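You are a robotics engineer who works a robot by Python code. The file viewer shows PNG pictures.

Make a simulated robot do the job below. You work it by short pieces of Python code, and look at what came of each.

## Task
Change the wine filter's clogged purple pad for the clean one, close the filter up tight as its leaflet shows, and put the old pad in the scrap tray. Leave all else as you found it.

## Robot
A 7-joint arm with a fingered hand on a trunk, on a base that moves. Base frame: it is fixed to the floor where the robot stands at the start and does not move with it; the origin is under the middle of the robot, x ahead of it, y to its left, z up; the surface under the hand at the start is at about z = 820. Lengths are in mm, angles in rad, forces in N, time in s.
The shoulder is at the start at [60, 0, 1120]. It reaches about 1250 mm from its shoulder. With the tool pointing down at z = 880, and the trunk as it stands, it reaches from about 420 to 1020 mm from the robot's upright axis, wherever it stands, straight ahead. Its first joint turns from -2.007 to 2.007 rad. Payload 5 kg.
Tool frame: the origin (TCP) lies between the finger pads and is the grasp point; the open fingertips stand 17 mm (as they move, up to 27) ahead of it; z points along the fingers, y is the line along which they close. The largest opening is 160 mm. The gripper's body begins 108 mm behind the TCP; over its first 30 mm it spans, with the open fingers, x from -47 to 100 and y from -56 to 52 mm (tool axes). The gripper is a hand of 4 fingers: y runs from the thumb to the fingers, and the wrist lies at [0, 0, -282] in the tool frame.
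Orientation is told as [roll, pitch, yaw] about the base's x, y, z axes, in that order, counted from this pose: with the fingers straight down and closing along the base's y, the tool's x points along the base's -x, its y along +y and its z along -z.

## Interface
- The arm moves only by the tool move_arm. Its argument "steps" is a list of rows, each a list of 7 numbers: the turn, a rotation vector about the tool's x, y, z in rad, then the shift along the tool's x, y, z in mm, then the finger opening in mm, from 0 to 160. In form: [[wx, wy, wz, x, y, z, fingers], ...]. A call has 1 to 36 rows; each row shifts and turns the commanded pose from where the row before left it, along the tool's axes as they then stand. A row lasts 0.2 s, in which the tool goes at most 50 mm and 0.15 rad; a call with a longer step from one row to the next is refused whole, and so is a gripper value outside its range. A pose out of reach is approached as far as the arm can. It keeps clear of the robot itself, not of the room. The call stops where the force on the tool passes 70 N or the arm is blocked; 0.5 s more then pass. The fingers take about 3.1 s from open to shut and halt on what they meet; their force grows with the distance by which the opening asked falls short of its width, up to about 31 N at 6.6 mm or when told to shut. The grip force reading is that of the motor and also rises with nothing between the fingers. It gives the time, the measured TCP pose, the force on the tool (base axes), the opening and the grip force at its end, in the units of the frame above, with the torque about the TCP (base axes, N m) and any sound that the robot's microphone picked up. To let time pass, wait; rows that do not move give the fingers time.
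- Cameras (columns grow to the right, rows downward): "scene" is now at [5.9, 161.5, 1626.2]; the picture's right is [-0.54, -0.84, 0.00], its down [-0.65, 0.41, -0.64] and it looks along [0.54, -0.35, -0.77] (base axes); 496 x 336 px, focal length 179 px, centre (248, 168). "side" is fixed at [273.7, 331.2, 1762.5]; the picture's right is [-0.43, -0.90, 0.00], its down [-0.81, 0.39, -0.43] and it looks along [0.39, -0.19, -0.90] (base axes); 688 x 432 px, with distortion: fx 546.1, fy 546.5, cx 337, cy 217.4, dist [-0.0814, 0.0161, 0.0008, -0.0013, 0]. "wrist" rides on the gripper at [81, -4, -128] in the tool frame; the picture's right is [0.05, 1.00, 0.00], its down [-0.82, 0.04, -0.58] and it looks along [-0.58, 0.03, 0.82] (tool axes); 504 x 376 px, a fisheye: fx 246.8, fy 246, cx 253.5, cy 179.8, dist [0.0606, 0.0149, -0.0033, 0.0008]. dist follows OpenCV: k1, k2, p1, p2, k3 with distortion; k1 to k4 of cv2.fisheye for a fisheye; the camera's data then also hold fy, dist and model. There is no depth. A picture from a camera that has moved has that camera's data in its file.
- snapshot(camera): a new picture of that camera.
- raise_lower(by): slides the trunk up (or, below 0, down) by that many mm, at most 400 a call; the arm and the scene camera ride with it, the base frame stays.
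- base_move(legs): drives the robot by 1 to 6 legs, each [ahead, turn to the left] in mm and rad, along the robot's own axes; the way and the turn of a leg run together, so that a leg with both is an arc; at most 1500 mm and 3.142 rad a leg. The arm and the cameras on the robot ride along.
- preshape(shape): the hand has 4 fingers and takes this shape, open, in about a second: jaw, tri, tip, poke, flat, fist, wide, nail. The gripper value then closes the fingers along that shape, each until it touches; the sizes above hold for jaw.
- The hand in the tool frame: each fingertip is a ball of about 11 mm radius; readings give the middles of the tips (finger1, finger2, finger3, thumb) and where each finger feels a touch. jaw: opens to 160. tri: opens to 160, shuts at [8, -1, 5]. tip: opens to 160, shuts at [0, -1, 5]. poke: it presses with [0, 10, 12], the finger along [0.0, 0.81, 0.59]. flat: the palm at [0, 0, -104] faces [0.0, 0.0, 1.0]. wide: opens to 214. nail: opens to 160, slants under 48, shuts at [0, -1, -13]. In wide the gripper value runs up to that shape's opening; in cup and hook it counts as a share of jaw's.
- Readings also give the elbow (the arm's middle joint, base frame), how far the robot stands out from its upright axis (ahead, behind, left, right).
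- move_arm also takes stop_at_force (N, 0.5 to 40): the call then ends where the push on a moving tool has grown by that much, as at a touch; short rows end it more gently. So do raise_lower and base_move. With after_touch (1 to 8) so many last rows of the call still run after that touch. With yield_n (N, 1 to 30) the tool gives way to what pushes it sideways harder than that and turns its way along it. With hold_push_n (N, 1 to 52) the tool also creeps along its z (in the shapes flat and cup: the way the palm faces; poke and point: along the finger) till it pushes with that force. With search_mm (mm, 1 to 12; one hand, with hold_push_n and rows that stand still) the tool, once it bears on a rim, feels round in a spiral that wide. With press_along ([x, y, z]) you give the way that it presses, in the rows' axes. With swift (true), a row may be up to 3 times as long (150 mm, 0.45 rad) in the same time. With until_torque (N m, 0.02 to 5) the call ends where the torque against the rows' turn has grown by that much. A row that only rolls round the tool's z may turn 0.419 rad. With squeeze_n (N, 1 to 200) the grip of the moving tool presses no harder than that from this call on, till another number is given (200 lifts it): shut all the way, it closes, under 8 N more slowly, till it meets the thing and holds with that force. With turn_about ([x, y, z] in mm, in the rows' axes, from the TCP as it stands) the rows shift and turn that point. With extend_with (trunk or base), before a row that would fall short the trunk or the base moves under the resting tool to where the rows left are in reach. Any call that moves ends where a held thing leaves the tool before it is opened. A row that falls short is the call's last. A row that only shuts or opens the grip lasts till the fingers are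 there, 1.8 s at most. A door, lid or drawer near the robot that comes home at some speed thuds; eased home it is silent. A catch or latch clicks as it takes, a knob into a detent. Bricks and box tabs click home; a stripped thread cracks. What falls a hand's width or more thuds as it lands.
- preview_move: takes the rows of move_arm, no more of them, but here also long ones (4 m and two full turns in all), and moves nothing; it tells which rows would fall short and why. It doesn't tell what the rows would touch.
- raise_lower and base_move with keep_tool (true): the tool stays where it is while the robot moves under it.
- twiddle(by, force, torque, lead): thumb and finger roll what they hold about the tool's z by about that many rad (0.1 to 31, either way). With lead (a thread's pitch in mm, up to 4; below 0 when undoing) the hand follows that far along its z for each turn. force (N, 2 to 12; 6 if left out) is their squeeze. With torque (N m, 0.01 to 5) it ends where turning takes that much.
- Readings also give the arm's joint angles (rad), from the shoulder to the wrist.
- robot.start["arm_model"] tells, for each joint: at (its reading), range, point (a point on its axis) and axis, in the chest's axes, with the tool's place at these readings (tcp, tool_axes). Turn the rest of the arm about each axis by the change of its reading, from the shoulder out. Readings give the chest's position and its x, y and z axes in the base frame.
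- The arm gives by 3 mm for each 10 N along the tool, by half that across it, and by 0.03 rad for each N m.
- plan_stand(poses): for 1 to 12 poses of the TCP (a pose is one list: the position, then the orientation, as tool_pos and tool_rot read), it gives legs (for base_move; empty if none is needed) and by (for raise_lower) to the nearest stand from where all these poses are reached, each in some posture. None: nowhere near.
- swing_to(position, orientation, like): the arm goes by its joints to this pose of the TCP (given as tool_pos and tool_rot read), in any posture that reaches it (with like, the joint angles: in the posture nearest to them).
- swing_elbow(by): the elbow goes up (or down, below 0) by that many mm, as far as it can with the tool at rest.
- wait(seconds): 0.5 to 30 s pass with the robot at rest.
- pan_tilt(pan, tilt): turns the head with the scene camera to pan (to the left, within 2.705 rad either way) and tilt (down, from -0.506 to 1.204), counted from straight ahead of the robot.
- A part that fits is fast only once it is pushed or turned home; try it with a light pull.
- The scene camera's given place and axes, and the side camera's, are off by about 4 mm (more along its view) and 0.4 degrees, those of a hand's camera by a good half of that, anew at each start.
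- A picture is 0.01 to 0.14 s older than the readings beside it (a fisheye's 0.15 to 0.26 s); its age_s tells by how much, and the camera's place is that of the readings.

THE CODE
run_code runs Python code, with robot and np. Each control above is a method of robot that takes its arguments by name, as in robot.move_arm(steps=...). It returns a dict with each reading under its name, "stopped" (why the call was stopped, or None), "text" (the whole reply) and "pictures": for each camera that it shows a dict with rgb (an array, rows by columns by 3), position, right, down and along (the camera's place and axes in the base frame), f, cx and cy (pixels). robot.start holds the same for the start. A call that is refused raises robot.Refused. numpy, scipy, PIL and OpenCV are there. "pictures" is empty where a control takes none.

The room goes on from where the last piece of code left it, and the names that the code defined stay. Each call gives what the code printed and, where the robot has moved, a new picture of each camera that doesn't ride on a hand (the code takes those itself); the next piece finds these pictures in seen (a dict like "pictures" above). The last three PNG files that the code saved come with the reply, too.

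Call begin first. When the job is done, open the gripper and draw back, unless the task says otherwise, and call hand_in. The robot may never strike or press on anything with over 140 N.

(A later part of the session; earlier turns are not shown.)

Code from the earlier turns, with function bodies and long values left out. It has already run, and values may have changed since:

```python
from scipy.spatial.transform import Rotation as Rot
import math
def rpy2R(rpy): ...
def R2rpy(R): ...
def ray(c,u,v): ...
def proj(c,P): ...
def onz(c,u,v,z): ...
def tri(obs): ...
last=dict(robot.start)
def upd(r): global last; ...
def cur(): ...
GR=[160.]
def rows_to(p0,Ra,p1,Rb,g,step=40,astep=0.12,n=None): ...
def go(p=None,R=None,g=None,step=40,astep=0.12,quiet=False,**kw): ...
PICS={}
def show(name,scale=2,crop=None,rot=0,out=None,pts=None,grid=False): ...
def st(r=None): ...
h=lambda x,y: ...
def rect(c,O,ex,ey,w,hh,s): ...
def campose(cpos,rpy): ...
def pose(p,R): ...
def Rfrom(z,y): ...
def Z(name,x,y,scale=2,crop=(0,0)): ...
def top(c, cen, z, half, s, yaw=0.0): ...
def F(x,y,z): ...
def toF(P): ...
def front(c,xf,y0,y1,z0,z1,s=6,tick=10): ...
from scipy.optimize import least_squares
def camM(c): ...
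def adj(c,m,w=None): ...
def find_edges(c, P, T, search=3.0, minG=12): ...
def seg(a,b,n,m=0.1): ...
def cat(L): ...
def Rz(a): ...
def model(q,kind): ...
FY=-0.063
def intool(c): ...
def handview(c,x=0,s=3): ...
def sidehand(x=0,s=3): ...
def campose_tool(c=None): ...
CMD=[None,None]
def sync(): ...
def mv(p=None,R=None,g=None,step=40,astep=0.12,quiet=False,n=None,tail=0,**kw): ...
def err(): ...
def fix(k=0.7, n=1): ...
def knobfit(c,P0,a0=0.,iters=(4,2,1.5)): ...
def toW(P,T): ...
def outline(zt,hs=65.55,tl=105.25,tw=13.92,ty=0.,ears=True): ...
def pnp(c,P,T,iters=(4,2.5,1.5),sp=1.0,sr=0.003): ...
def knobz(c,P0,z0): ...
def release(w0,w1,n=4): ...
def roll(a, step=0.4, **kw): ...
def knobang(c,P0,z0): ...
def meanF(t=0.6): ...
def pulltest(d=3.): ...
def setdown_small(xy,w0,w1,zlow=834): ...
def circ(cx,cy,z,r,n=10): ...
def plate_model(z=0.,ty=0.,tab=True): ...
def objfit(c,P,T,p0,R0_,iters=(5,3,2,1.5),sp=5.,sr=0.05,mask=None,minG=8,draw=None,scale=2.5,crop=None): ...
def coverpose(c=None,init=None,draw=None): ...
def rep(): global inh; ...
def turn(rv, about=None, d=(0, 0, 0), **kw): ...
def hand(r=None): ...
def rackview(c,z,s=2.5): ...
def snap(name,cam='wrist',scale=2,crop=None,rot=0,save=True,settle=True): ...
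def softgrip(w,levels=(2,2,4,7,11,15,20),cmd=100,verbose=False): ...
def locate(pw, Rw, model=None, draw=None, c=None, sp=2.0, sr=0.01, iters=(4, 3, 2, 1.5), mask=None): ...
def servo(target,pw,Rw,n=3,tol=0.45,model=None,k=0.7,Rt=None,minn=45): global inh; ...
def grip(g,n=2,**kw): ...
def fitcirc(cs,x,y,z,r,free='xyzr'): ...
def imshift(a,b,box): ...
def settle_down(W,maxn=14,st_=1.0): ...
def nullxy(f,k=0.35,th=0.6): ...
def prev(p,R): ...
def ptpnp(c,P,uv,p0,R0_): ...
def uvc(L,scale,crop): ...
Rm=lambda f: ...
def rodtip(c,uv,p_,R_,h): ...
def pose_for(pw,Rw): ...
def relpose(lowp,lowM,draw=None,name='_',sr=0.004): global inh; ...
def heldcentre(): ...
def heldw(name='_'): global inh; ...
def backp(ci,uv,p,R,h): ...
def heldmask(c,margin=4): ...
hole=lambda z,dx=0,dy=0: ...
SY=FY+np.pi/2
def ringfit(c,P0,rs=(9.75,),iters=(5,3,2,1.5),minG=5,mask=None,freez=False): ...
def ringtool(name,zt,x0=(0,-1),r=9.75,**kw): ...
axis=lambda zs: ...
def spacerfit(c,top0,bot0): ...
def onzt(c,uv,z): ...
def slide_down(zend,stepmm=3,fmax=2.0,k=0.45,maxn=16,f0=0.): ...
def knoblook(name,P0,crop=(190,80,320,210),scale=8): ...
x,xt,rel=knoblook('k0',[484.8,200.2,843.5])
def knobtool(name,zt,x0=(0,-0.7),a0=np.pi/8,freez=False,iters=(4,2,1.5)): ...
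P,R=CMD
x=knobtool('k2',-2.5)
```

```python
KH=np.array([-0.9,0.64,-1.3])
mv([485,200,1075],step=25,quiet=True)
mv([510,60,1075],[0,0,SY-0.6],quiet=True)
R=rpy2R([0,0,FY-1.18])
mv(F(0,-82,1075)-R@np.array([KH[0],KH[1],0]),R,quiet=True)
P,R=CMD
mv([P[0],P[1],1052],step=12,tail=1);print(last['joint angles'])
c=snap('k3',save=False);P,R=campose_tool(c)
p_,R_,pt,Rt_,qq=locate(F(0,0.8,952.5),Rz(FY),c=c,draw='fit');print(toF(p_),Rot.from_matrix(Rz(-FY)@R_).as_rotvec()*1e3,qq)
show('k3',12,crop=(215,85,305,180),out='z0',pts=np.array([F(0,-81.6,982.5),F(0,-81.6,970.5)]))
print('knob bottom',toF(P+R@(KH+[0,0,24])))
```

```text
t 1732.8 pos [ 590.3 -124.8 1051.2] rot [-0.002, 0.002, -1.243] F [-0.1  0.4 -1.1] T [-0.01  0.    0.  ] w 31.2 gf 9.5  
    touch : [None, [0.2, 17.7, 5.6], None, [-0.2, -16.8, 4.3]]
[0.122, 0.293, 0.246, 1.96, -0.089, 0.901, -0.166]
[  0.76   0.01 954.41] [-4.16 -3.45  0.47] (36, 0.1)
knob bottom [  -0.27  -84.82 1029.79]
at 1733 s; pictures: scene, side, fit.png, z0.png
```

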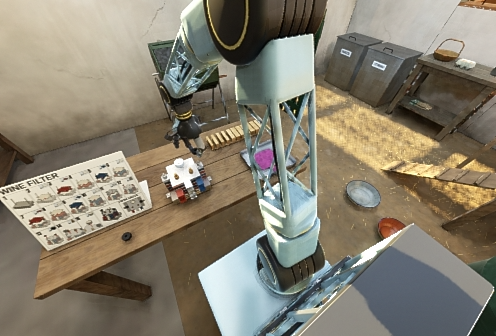

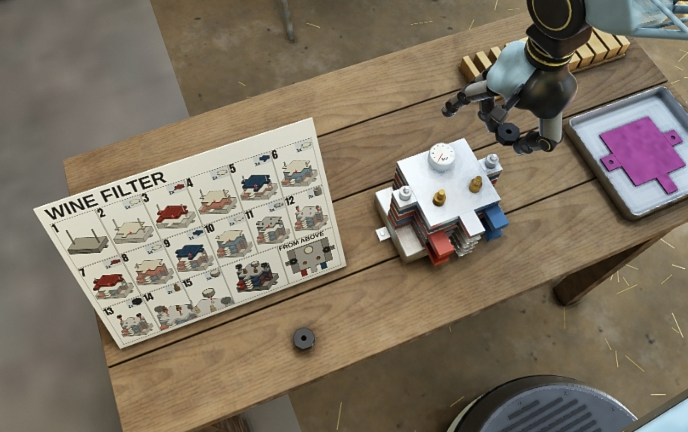

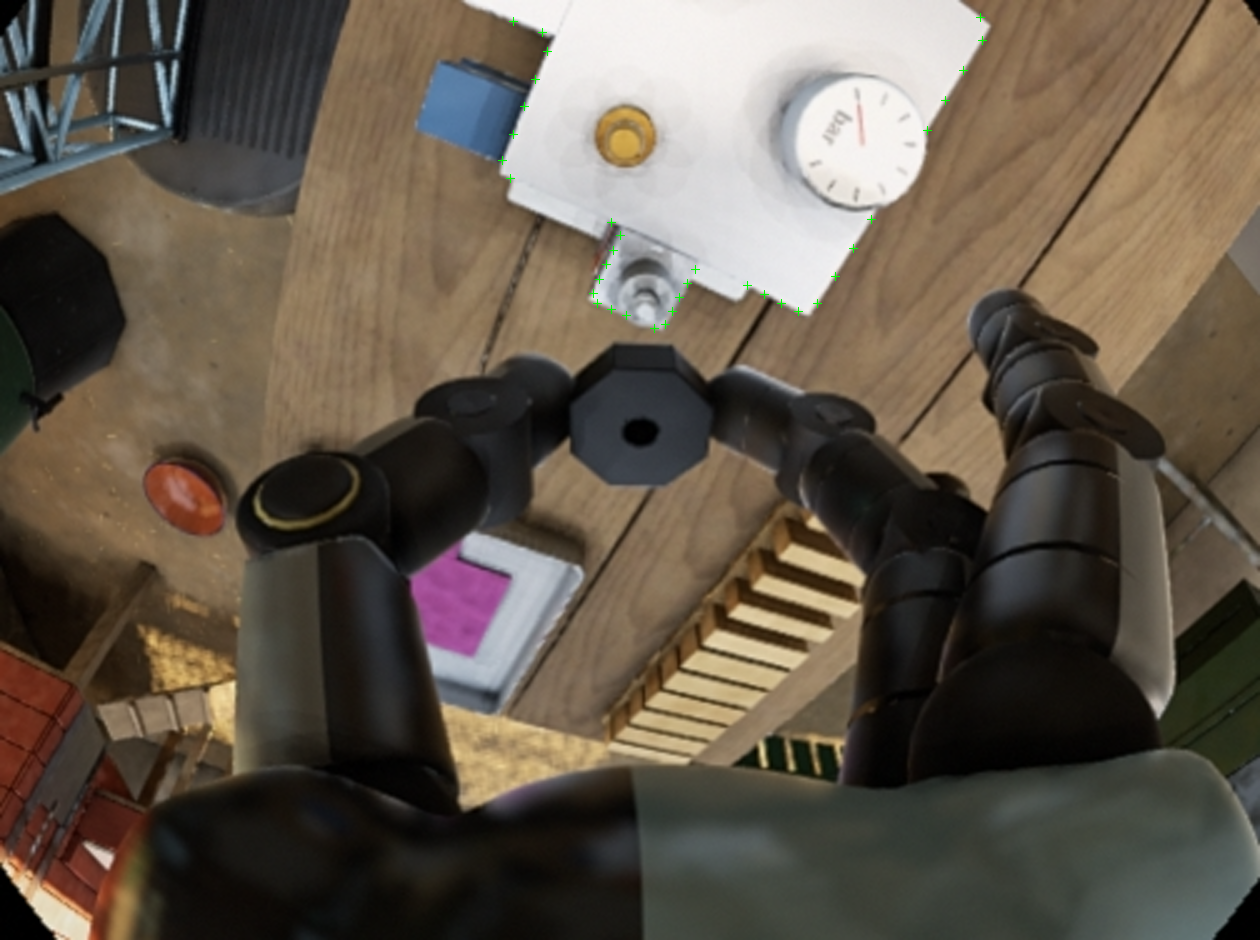

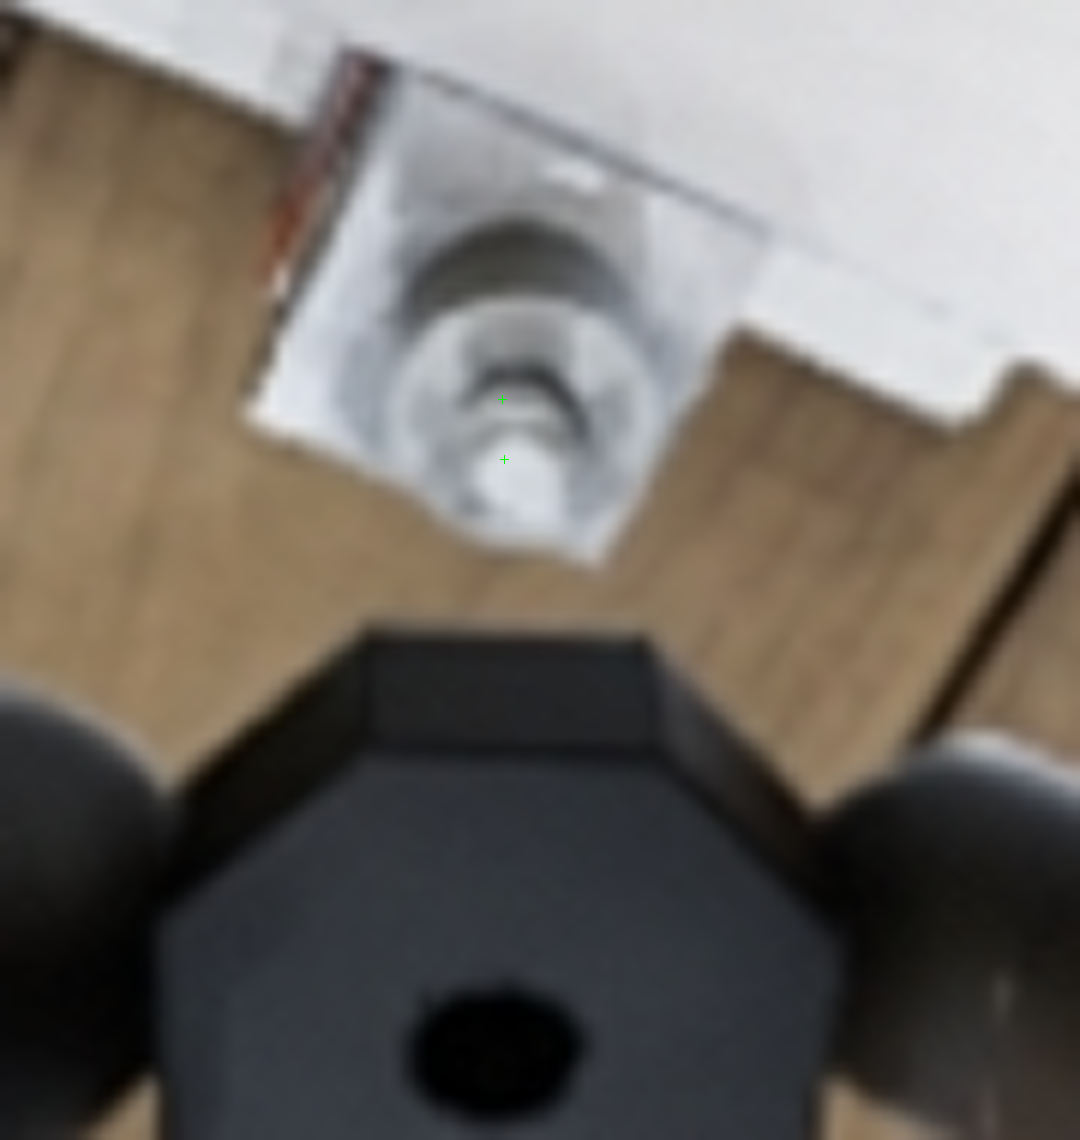

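```python
tipw=onzt(c,uvc([(518,475)],12,(215,85))[0],983.);bw=P+R@(KH+[0,0,24])
print('tip',toF(tipw),'bottom',toF(bw),'tip in cover frame',R_.T@(tipw-p_))
TIPR=R_.T@(tipw-p_)
d=toF(tipw)-toF(bw)
turn([0,0,0],d=(d[0],d[1],-41),step=8)
c=snap('k4',save=False);P,R=campose_tool(c)
p2,R2,pt,Rt_,qq=locate(p_,R_,c=c,draw='fit',sr=0.004,mask=lambda uv:uv[:,1]<135);print(toF(p2),Rot.from_matrix(Rz(-FY)@R2).as_rotvec()*1e3,qq)
print('tip',toF(p2+R2@TIPR),'bottom',toF(P+R@(KH+[0,0,24])))
```

```text
tip [  1.31 -82.09 983.  ] bottom [  -0.27  -84.82 1029.79] tip in cover frame [  0.61 -82.22  28.24]
[ -0.87   1.38 952.71] [-4.17 -3.64 -0.84] (30, 0.16)
tip [ -0.43 -80.72 981.3 ] bottom [ -0.46 -81.44 988.61]
at 1735 s; pictures: scene, side, fit.png
```

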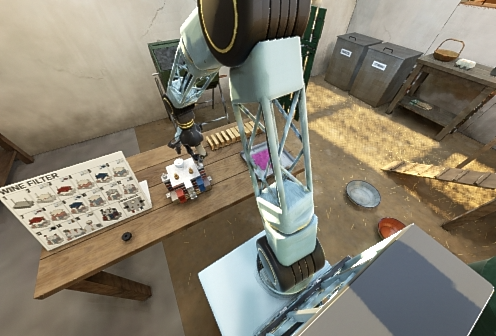

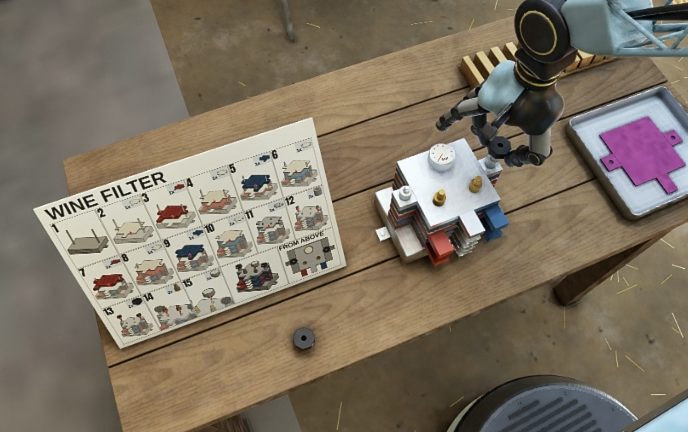

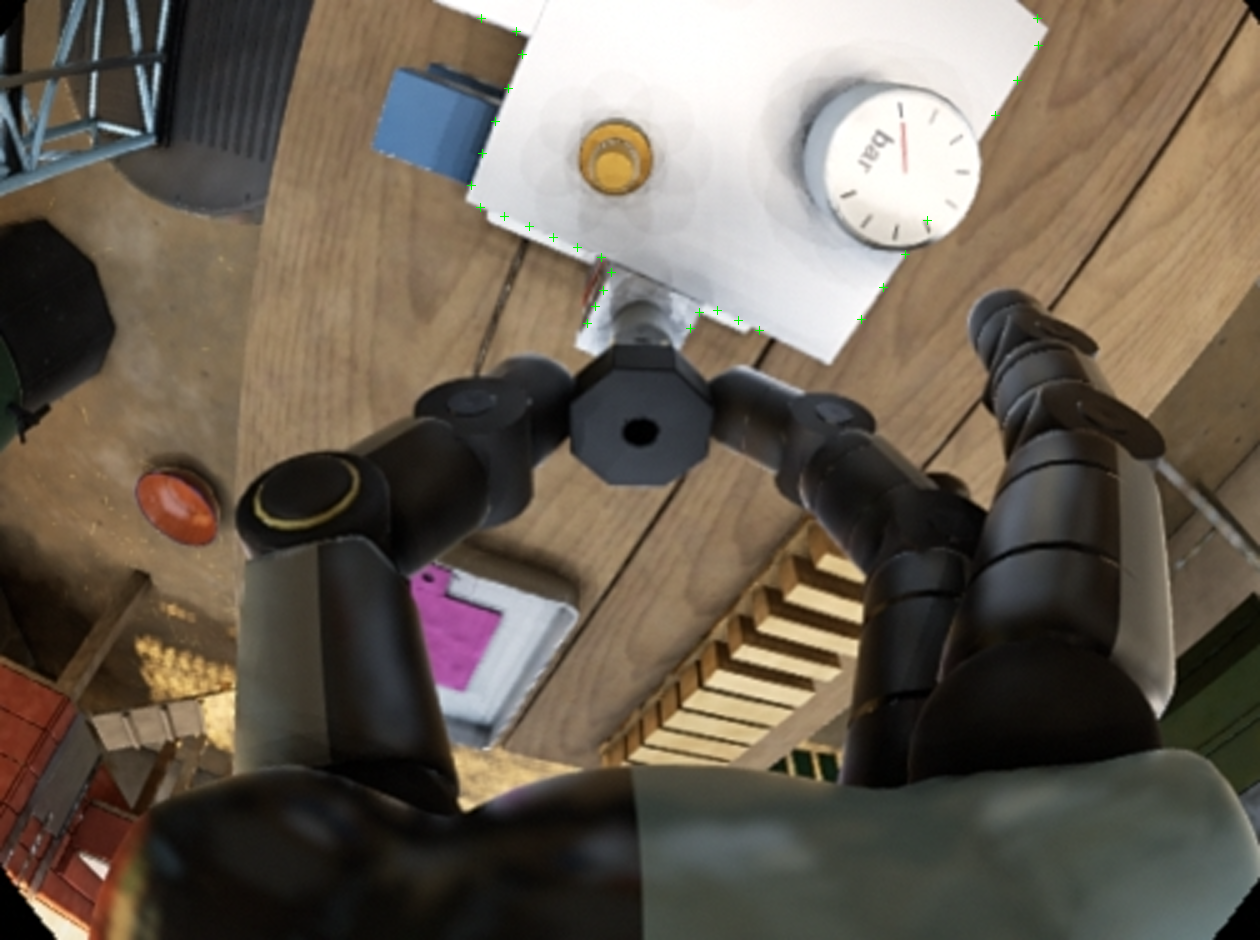

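```python
turn([0,0,0],d=(-0.1,0.8,-4))
slide_down(992,1.3,fmax=1.5,maxn=16)
x=knobtool('k5',-1.3,x0=KH[:2]);hand()
```

```text
[ 0.18 -0.45 -0.85] [591.0, -121.6, 1006.4] T [0.01, 0.01, 0.0] w 31.2
   [ 0.23  0.16 -0.6 ] [590.9, -119.9, 1004.7] T [0.0, 0.05, 0.01] w 31.2
   [-0.06  0.13 -0.18] [590.6, -120.0, 1004.3] T [-0.01, -0.01, 0.02] w 31.2
   [ 0.2   0.31 -0.31] [591.9, -120.6, 1003.5] T [0.0, -0.02, 0.01] w 31.2
   [ 0.04  0.13 -0.31] [590.4, -120.5, 1002.2] T [-0.02, -0.01, -0.02] w 31.2
   [-0.04 -0.34 -0.42] [590.3, -120.5, 1001.1] T [0.02, 0.02, -0.02] w 31.2
   [ 0.45 -0.24 -0.27] [591.9, -121.1, 998.4] T [0.02, 0.01, 0.04] w 31.2
   [ 0.25 -0.85 -0.59] [592.2, -121.2, 996.1] T [-0.01, -0.06, -0.01] w 31.2
   [ 0.14 -0.94  2.46] [592.3, -121.2, 995.8] T [-0.02, -0.02, 0.0] w 31.3
  bears
knob in tool [-1.84  0.65 -1.29] angle 0.026 1.35 24
1744.8 z 995.8 w 31.3 gf 9.6 F [0.3, -1.8, 3.0] T [-0.01, -0.01, 0.01] tips [[96.0, 4.6], [26.0, 5.3], [93.5, 4.9], [-27.0, 3.8]] touch [None, [17.8, 5.9], None, [-16.8, 3.6]]
at 1745 s; pictures: scene, side, k5.png
```

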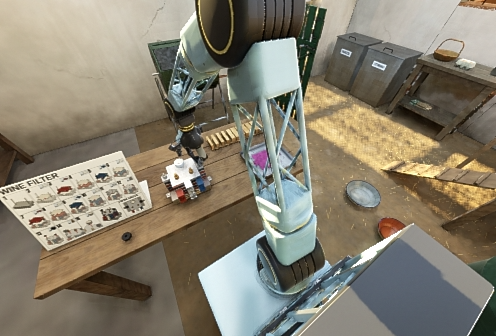

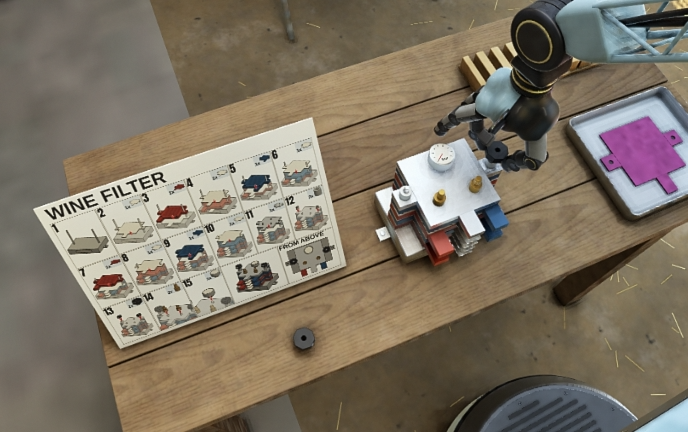

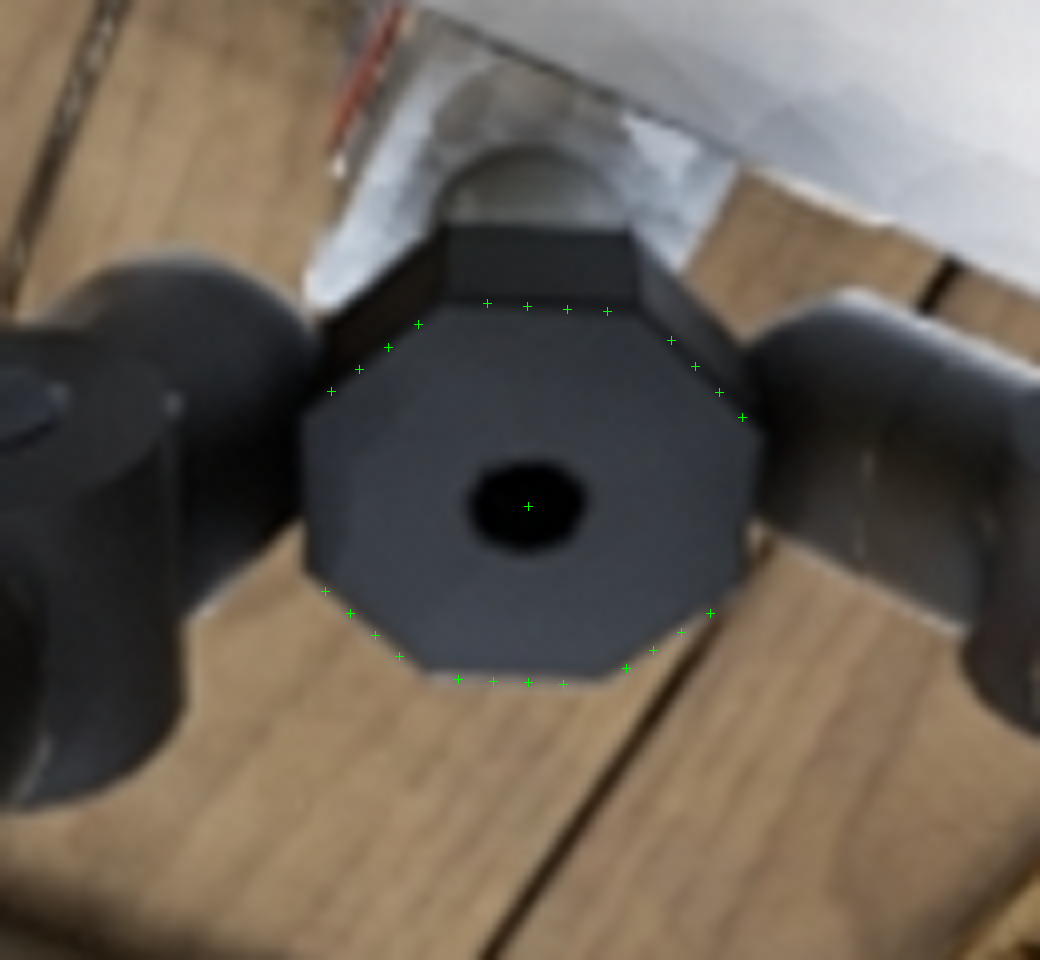

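```python
KC=np.array([-1.0,0.6,0.])
def rollc(a,pitch=1.25,step=0.35,tail=0,**kw):
    # a>0: clockwise seen from above, about the knob's axis, feeding down with the pitch
    n=int(math.ceil(abs(a)/step-1e-9));dz=pitch*a/(2*np.pi)
    rows=[[0,0,a/n,0,0,dz/n,GR[0]]]*n+[[0,0,0,0,0,0,GR[0]]]*tail
    P,R=CMD;C=P+R@KC
    r=upd(robot.move_arm(steps=rows,turn_about=list(KC),**kw))
    done=a
    if r['stopped']:
        Rm=cur()[1];done=a+Rot.from_matrix((R@Rot.from_rotvec([0,0,a]).as_matrix()).T@Rm).as_rotvec()[2] if abs(a)<3 else None
        print('   STOP',r['stopped'][:90],'done',round(done,3))
    Rn=R@Rot.from_rotvec([0,0,done]).as_matrix()
    CMD[0]=C-Rn@KC+R[:,2]*pitch*done/(2*np.pi);CMD[1]=Rn
    return r,done
def line(r=None):
    r=r or last
    print('   t',r['time_s'],'yaw',round(r['tool_rot'][2],2),'pos',r['tool_pos'],'F',r.get('mean force',r['contact_force']),'T',r['wrist_torque'],'w',r['gripper_width'],{k:r[k] for k in r if 'sound' in k or 'heard' in k})
mv(CMD[0]+[0,-0.4,0],quiet=True,tail=1);meanF();line()
TURN={'R':0.,'L':0.}
for i in range(7):
    r,dn=rollc(0.36,tail=2,until_torque=0.15);TURN['R']+=dn;line()
    if r['stopped']: break
print(last['joint angles'],TURN)
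```

```text
t 1745.9 yaw -1.24 pos [592.2, -121.2, 995.8] F [0.18, -0.22, 2.42] T [0.02, -0.04, -0.02] w 31.3 {}
   t 1746.8 yaw -1.61 pos [592.7, -121.0, 995.7] F [0.36, -0.3, 1.73] T [0.02, -0.01, 0.03] w 31.3 {}
   t 1747.7 yaw -1.97 pos [593.1, -119.7, 997.0] F [0.4, 0.41, 0.59] T [-0.02, -0.01, 0.04] w 31.3 {}
   t 1748.7 yaw -2.33 pos [593.6, -120.0, 997.0] F [2.21, 1.72, -0.14] T [-0.01, -0.03, 0.09] w 31.3 {}
   t 1749.6 yaw -2.69 pos [594.2, -120.1, 996.8] F [2.47, 1.23, 2.22] T [-0.02, 0.0, 0.05] w 31.7 {}
   t 1750.5 yaw -3.05 pos [594.4, -120.5, 996.9] F [4.45, 1.04, 0.41] T [0.0, -0.02, 0.05] w 31.5 {}
   t 1751.5 yaw 2.87 pos [594.9, -121.3, 996.6] F [3.51, -0.33, 0.98] T [-0.06, 0.02, 0.01] w 30.3 {}
   t 1752.3 yaw 2.52 pos [594.6, -121.4, 997.1] F [2.24, -1.26, 3.17] T [-0.05, -0.06, 0.01] w 29.8 {}
[-0.321, 0.368, -0.278, 1.997, 0.141, 0.794, 2.154] {'R': 2.5199999999999996, 'L': 0.0}
at 1752 s; pictures: scene, side
```

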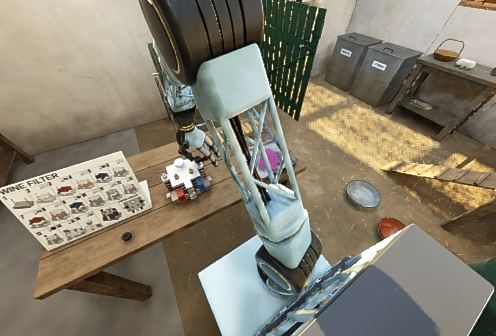

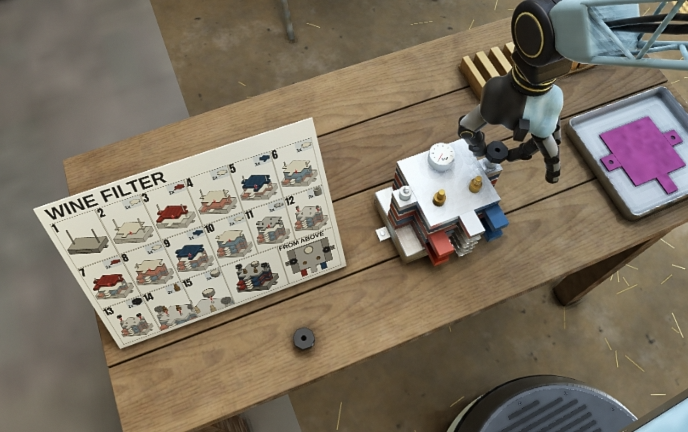

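```python
KC=np.array([-1.7,0.6,0.])
def center(n=3,k=0.3,th=0.7):
    for i in range(n):
        f=meanF(0.5)
        if np.abs(f[:2]).max()<th: break
        mv(CMD[0]+nullxy(f,k=k,th=0.4),quiet=True,tail=1)
    return f
print(center())
r,dn=rollc(0.62,tail=2,until_torque=0.15);TURN['R']+=dn;line();print(last['joint angles'])
print(center())
free=pulltest(2.5)
x=knobtool('k6',-1.3,x0=KC[:2]);hand()
```

```text
[-1.19  0.26  3.64]
   t 1756.4 yaw 1.9 pos [594.7, -122.7, 997.7] F [-0.32, -0.75, 3.32] T [-0.03, 0.07, 0.04] w 29.7 {}
[-0.433, 0.386, -0.415, 1.995, 0.215, 0.805, 2.705]
[-0.65 -0.45  3.26]
pull [-0.6  -0.34  3.02] [-0.61 -0.17 -3.48] [593.8, -122.8, 998.2] held
knob in tool [-0.74  0.65 -1.3 ] angle -0.036 0.55 22
1759.5 z 995.8 w 29.7 gf 10.1 F [-1.3, -1.1, 1.3] T [-0.04, 0.07, 0.07] tips [[96.0, 4.6], [26.0, 6.1], [93.5, 4.9], [-27.0, 3.8]] touch [None, [18.5, 6.0], None, [-17.4, 4.2]]
at 1760 s; pictures: scene, side, k6.png
```

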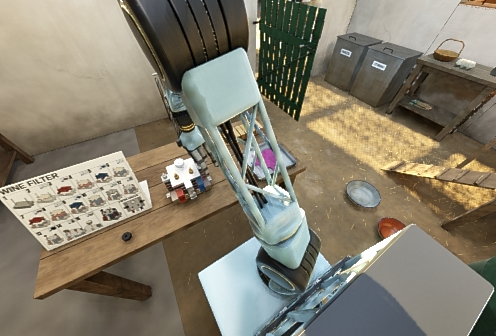

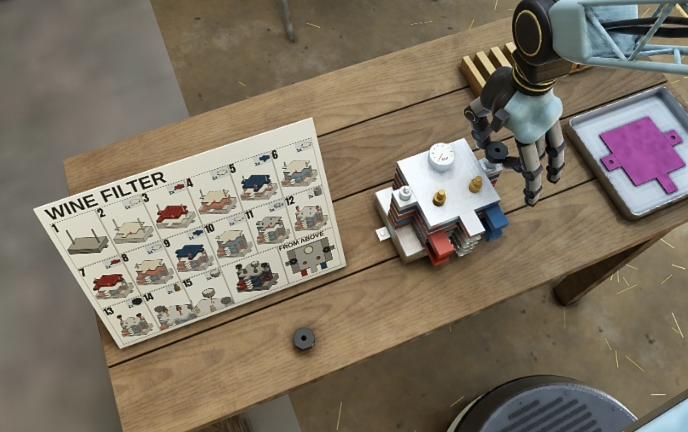

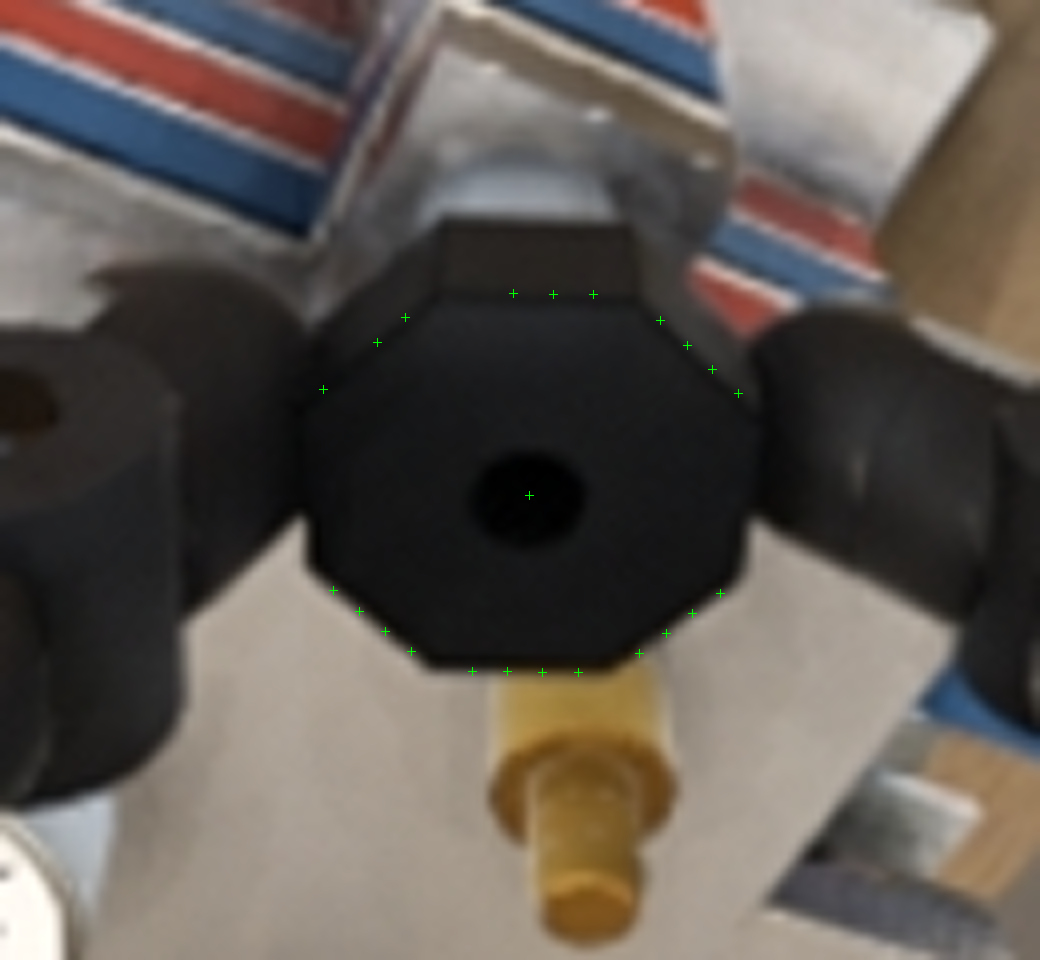

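```python
KC=np.array([-1.0,0.5,0.])
def meanT(n=4):
    T=[];Fz=[]
    for i in range(n):
        r=upd(robot.wait(seconds=0.5));T.append(r['wrist_torque']);Fz.append(r['mean force'])
    return np.mean(T,0).round(3),np.mean(Fz,0).round(2)
def regrip(back,sq=10):
    release(33,48,3)
    rollc(-back,pitch=0,step=0.4)
    grip(42,1)
    grip(26,3,squeeze_n=3);grip(26,3,squeeze_n=sq)
def strokes(side,nmax,seg=3,ut=0.12,total=np.pi):
    for s in range(nmax):
        regrip(total);f=center(2,th=1.0);print('stroke',s,'regrip',f,'w',last['gripper_width'])
        for i in range(seg):
            r,dn=rollc(total/seg,tail=1,until_torque=ut,step=0.27);TURN[side]+=dn;line()
            if r['stopped']: return i*total/seg+dn
    return None
mv(CMD[0]+[0,0,0.8],quiet=True)
res=strokes('R',3);print(res,TURN)
x=knobtool('k6',-1.3,x0=KC[:2])
```

```text
stroke 0 regrip [-1.39 -0.39  0.37] w 31.9
   t 1771.0 yaw -2.29 pos [592.5, -121.2, 995.5] F [-1.4, -0.7, 1.3] T [-0.05, 0.01, 0.06] w 31.9 {}
   t 1772.2 yaw 2.94 pos [592.5, -120.6, 995.8] F [0.0, 0.8, 1.3] T [-0.04, 0.0, 0.04] w 31.9 {}
   t 1773.3 yaw 1.89 pos [594.3, -122.3, 996.2] F [-1.5, 3.9, 0.8] T [0.03, 0.03, 0.06] w 31.9 {}
stroke 1 regrip [ 2.26  0.94 -0.29] w 31.3
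   t 1785.0 yaw -2.29 pos [594.5, -122.4, 995.0] F [-0.4, -0.4, -0.1] T [-0.01, -0.02, 0.05] w 31.2 {}
   t 1786.3 yaw 2.94 pos [593.5, -122.2, 994.8] F [-4.1, -0.1, -0.7] T [-0.02, 0.01, 0.03] w 30.9 {}
   t 1787.5 yaw 1.89 pos [594.2, -122.3, 994.5] F [-1.8, 0.7, 0.8] T [0.0, 0.0, 0.06] w 31.0 {}
stroke 2 regrip [-0.18 -0.03  0.22] w 31.4
   t 1796.5 yaw -2.29 pos [593.1, -121.4, 993.8] F [-4.4, -1.0, 0.4] T [0.01, -0.02, 0.02] w 31.7 {}
   t 1797.7 yaw 2.94 pos [592.4, -122.0, 994.1] F [-2.4, 0.0, 0.2] T [0.02, 0.03, 0.09] w 31.7 {}
   t 1798.9 yaw 1.9 pos [592.7, -122.4, 993.8] F [-1.3, 4.3, 0.3] T [0.03, 0.01, 0.02] w 31.7 {}
None {'R': 12.56477796076938, 'L': 0.0}
knob in tool [-0.52  0.54 -1.31] angle -0.036 1.35 23
at 1799 s; pictures: scene, side, k6.png
```

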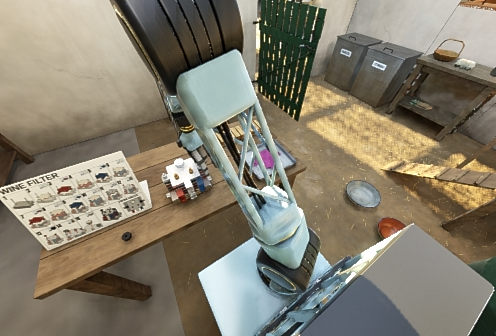

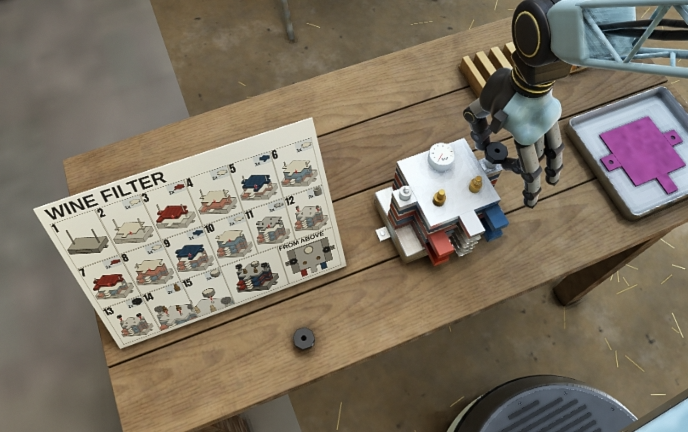

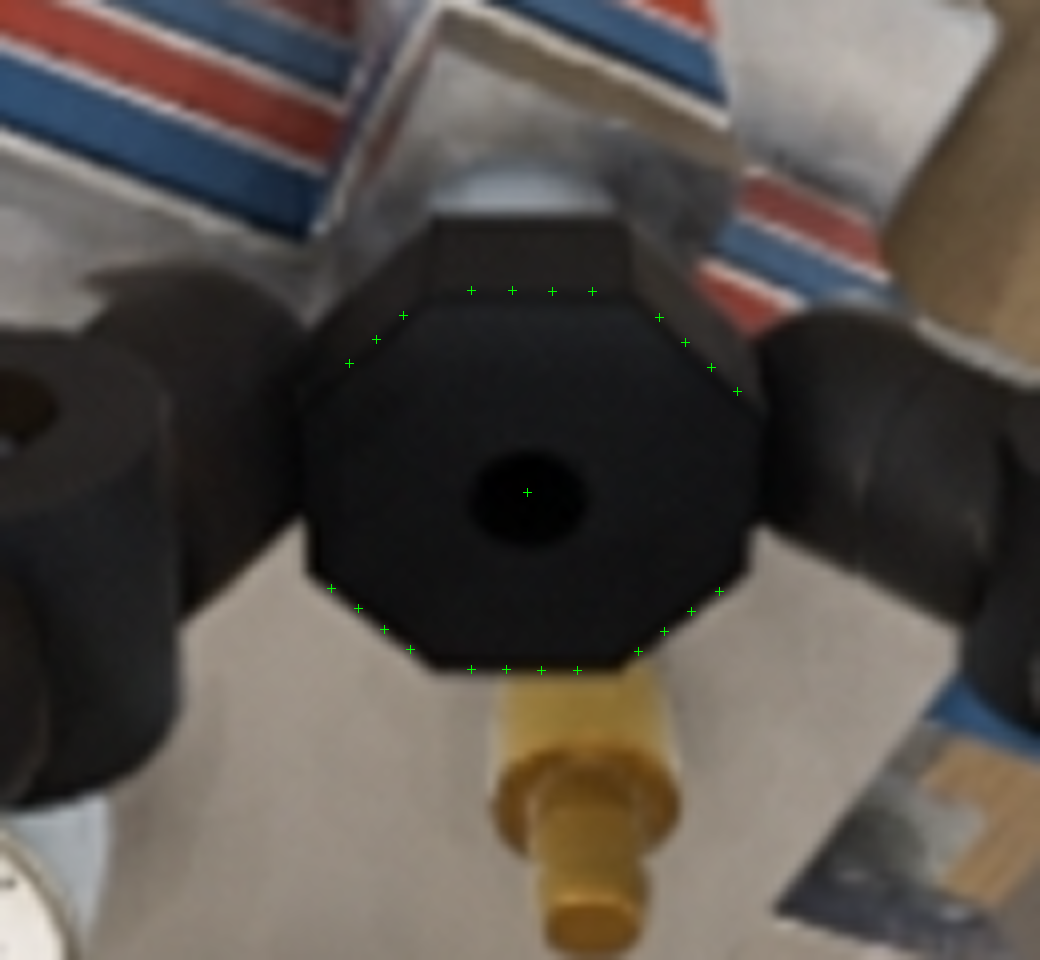

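```python
res=strokes('R',7,seg=4,ut=0.11);print(res,TURN)
print(meanT())
x=knobtool('k6',-1.3,x0=KC[:2])
```

```text
stroke 0 regrip [ 0.16 -0.03 -0.3 ] w 32.0
   t 1808.7 yaw -2.03 pos [595.1, -121.7, 992.9] F [-1.1, -0.5, 0.3] T [-0.01, -0.01, 0.03] w 32.2 {}
   t 1809.8 yaw -2.82 pos [593.8, -122.4, 992.8] F [-1.3, -0.1, 1.1] T [0.05, 0.01, 0.07] w 32.1 {}
   t 1810.8 yaw 2.68 pos [593.8, -122.6, 992.4] F [-3.3, -1.3, 1.4] T [-0.04, 0.04, 0.03] w 32.6 {}
   t 1811.7 yaw 1.9 pos [592.7, -122.5, 992.1] F [-3.1, -0.2, 0.2] T [0.0, 0.05, 0.04] w 32.1 {}
stroke 1 regrip [ 0.29 -0.09 -0.32] w 30.5
   t 1820.6 yaw -2.03 pos [593.8, -121.8, 991.4] F [-0.3, 0.2, -0.2] T [-0.01, -0.02, 0.03] w 29.9 {}
   t 1821.6 yaw -2.82 pos [594.0, -122.3, 991.0] F [-1.4, -1.0, -0.2] T [-0.01, 0.02, 0.06] w 29.9 {}
   t 1822.6 yaw 2.68 pos [593.9, -122.5, 989.6] F [-5.0, -0.7, -0.4] T [-0.01, 0.03, 0.05] w 29.7 {}
   t 1823.7 yaw 1.89 pos [593.4, -122.7, 989.5] F [-2.2, 2.1, 0.0] T [-0.01, 0.07, 0.04] w 30.1 {}
stroke 2 regrip [-0.81 -0.42 -0.35] w 30.1
   t 1833.0 yaw -2.03 pos [594.0, -121.6, 989.8] F [-0.6, -0.7, -0.5] T [-0.01, -0.04, 0.02] w 30.1 {}
   t 1834.0 yaw -2.82 pos [594.8, -122.3, 989.8] F [-3.0, 1.2, 0.6] T [-0.03, 0.01, 0.05] w 30.1 {}
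   t 1835.0 yaw 2.68 pos [594.7, -121.7, 989.5] F [-3.5, 0.1, 0.9] T [0.0, 0.01, 0.02] w 30.1 {}
   t 1836.1 yaw 1.89 pos [594.6, -122.0, 989.5] F [-2.8, 1.3, -0.3] T [0.03, 0.04, 0.04] w 29.7 {}
stroke 3 regrip [0.87 0.29 0.61] w 31.5
   t 1845.4 yaw -2.03 pos [595.0, -122.0, 989.3] F [-1.2, 0.2, -0.5] T [-0.01, -0.02, 0.1] w 31.3 {}
   t 1846.4 yaw -2.82 pos [593.9, -121.5, 988.7] F [-3.9, -1.5, 0.6] T [0.0, 0.02, 0.12] w 31.3 {}
   t 1847.4 yaw 2.68 pos [593.9, -121.6, 988.5] F [-5.8, -1.5, 0.4] T [0.02, 0.06, 0.12] w 31.3 {}
   t 1848.4 yaw 1.91 pos [593.7, -121.8, 988.5] F [-2.3, -0.5, 0.2] T [-0.04, 0.03, 0.11] w 31.5 {}
stroke 4 regrip [-0.5   0.11 -0.03] w 30.0
   t 1857.4 yaw -2.03 pos [594.3, -121.4, 987.9] F [-1.1, -0.8, 0.5] T [0.03, 0.01, 0.14] w 29.5 {}
   t 1858.5 yaw -2.81 pos [597.7, -121.2, 987.3] F [6.1, 2.9, 0.7] T [0.05, -0.01, 0.17] w 28.9 {}
   t 1859.7 yaw 2.68 pos [595.7, -123.2, 985.9] F [5.3, -0.5, -0.7] T [0.04, -0.02, 0.07] w 28.5 {}
   STOP stopped in row 4: the torque grew by the amount asked; the commanded pose is now the measu done 0.79
   t 1861.1 yaw 1.9 pos [595.5, -128.7, 986.0] F [1.7, -2.8, 0.0] T [0.03, -0.1, 0.18] w 27.6 {}
3.145789935308782 {'R': np.float64(28.27693851043735), 'L': 0.0}
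(array([-0.01, -0.07,  0.14]), array([ 1.06, -2.87, -0.11]))
knob in tool [ 0.94  0.47 -1.3 ] angle 0.107 0.7 10
at 1864 s; pictures: scene, side, k6.png
```

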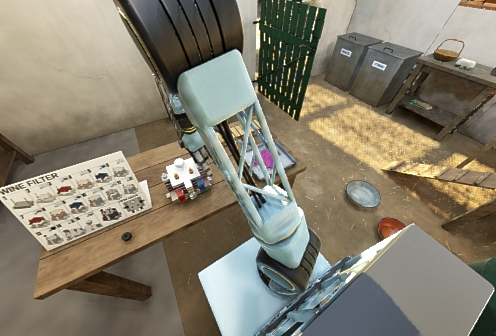

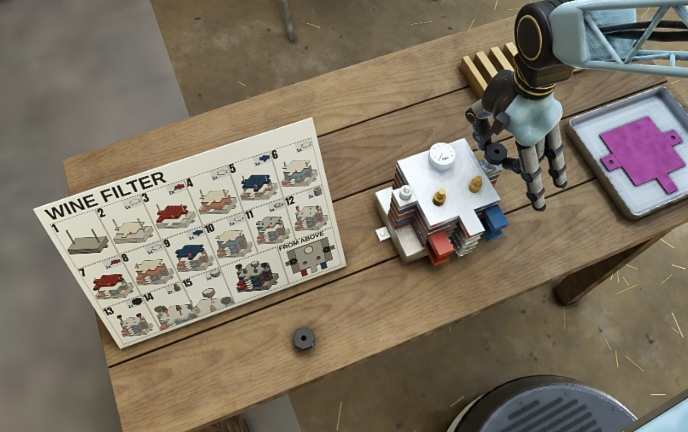

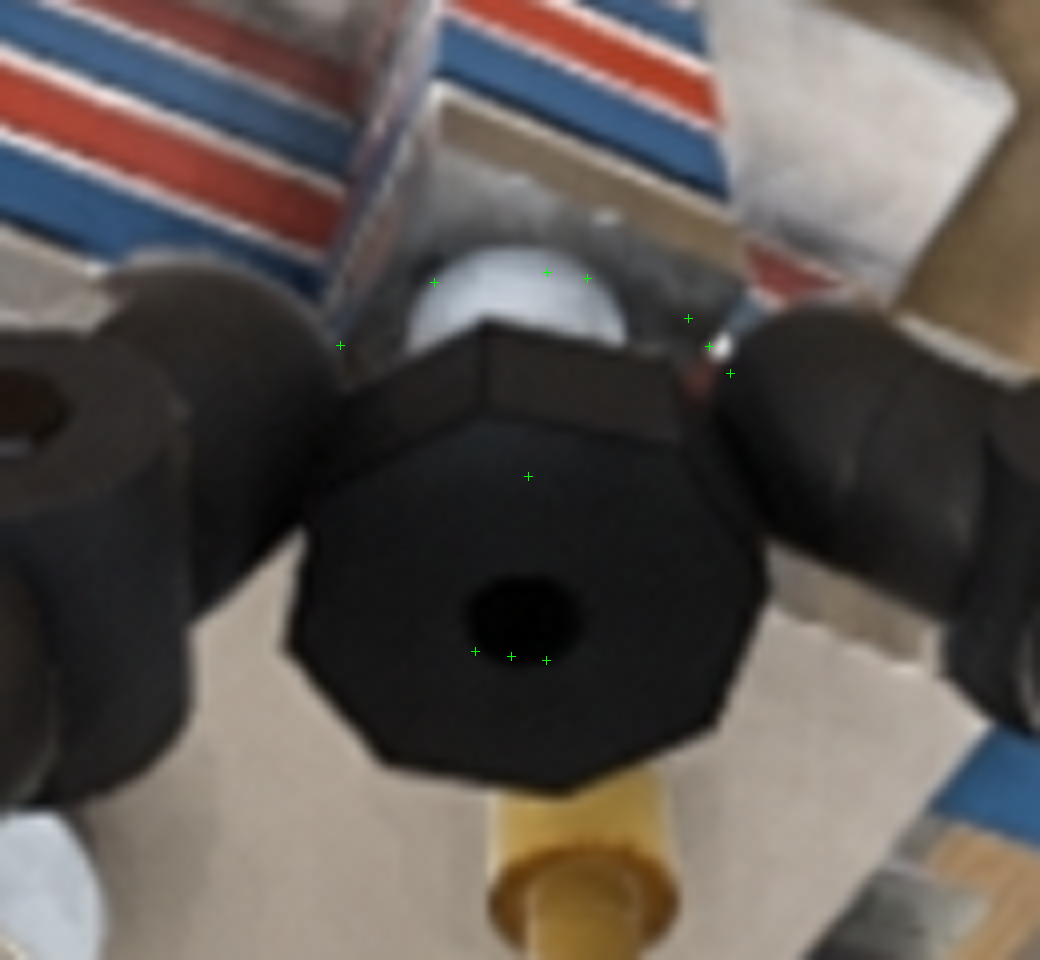

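```python
print('CMD',CMD[0],R2rpy(CMD[1]),'measured',cur()[0]);hand()
sync()
release(30,52,4)
P,R=CMD
mv(P+[0,0,40],step=6,quiet=True,stop_at_force=3)
mv(F(0,-82,1030),[0,0,1.9],tail=1)
x,xt,rel=knoblook('k7',F(0,-81.8,994))
c=PICS['k7']
p2,R2,pt,Rt_,qq=locate(F(0,0.8,952.5),Rz(FY),c=c,draw='fit',sr=0.004);print(toF(p2),qq)
o=np.array(c['position']);d=x[:3]-o;ax=p2+R2@np.array([0.6,-81.8,0]);tt=((ax-o)[:2]@d[:2])/(d[:2]@d[:2]);print('knob top by rod axis',toF(o+tt*d),'above cover',(o+tt*d-p2)[2])
```

```text
CMD [ 596.03 -120.96  991.77] [0.  0.  1.9] measured [ 595.6 -128.8  985.5]
1864.2 z 985.5 w 28.8 gf 9.6 F [0.5, -2.8, 0.5] T [0.01, -0.08, 0.14] tips [[107.7, -1.1], [24.3, 5.9], [108.3, -0.3], [-25.3, 4.2]] touch [None, [19.1, 2.9], None, [-16.3, 2.4]]
t 1872.5 pos [ 592.1 -120.6 1032.1] rot [0.006, -0.004, 1.908] F [0.1 0.2 0.2] T [ 0.01 -0.03  0.  ] w 50.6 gf 0.0  
knob [ 592.19 -122.64  994.86    0.53] 0.25 32 in tool [ 2.97 -0.89 37.  ] flat turn needed -0.199
[ -0.15  -0.11 952.29] (60, 0.13)
knob top by rod axis [ -0.37 -82.03 993.37] above cover 41.07440974328324
at 1873 s; pictures: scene, side, k7.png, fit.png
```

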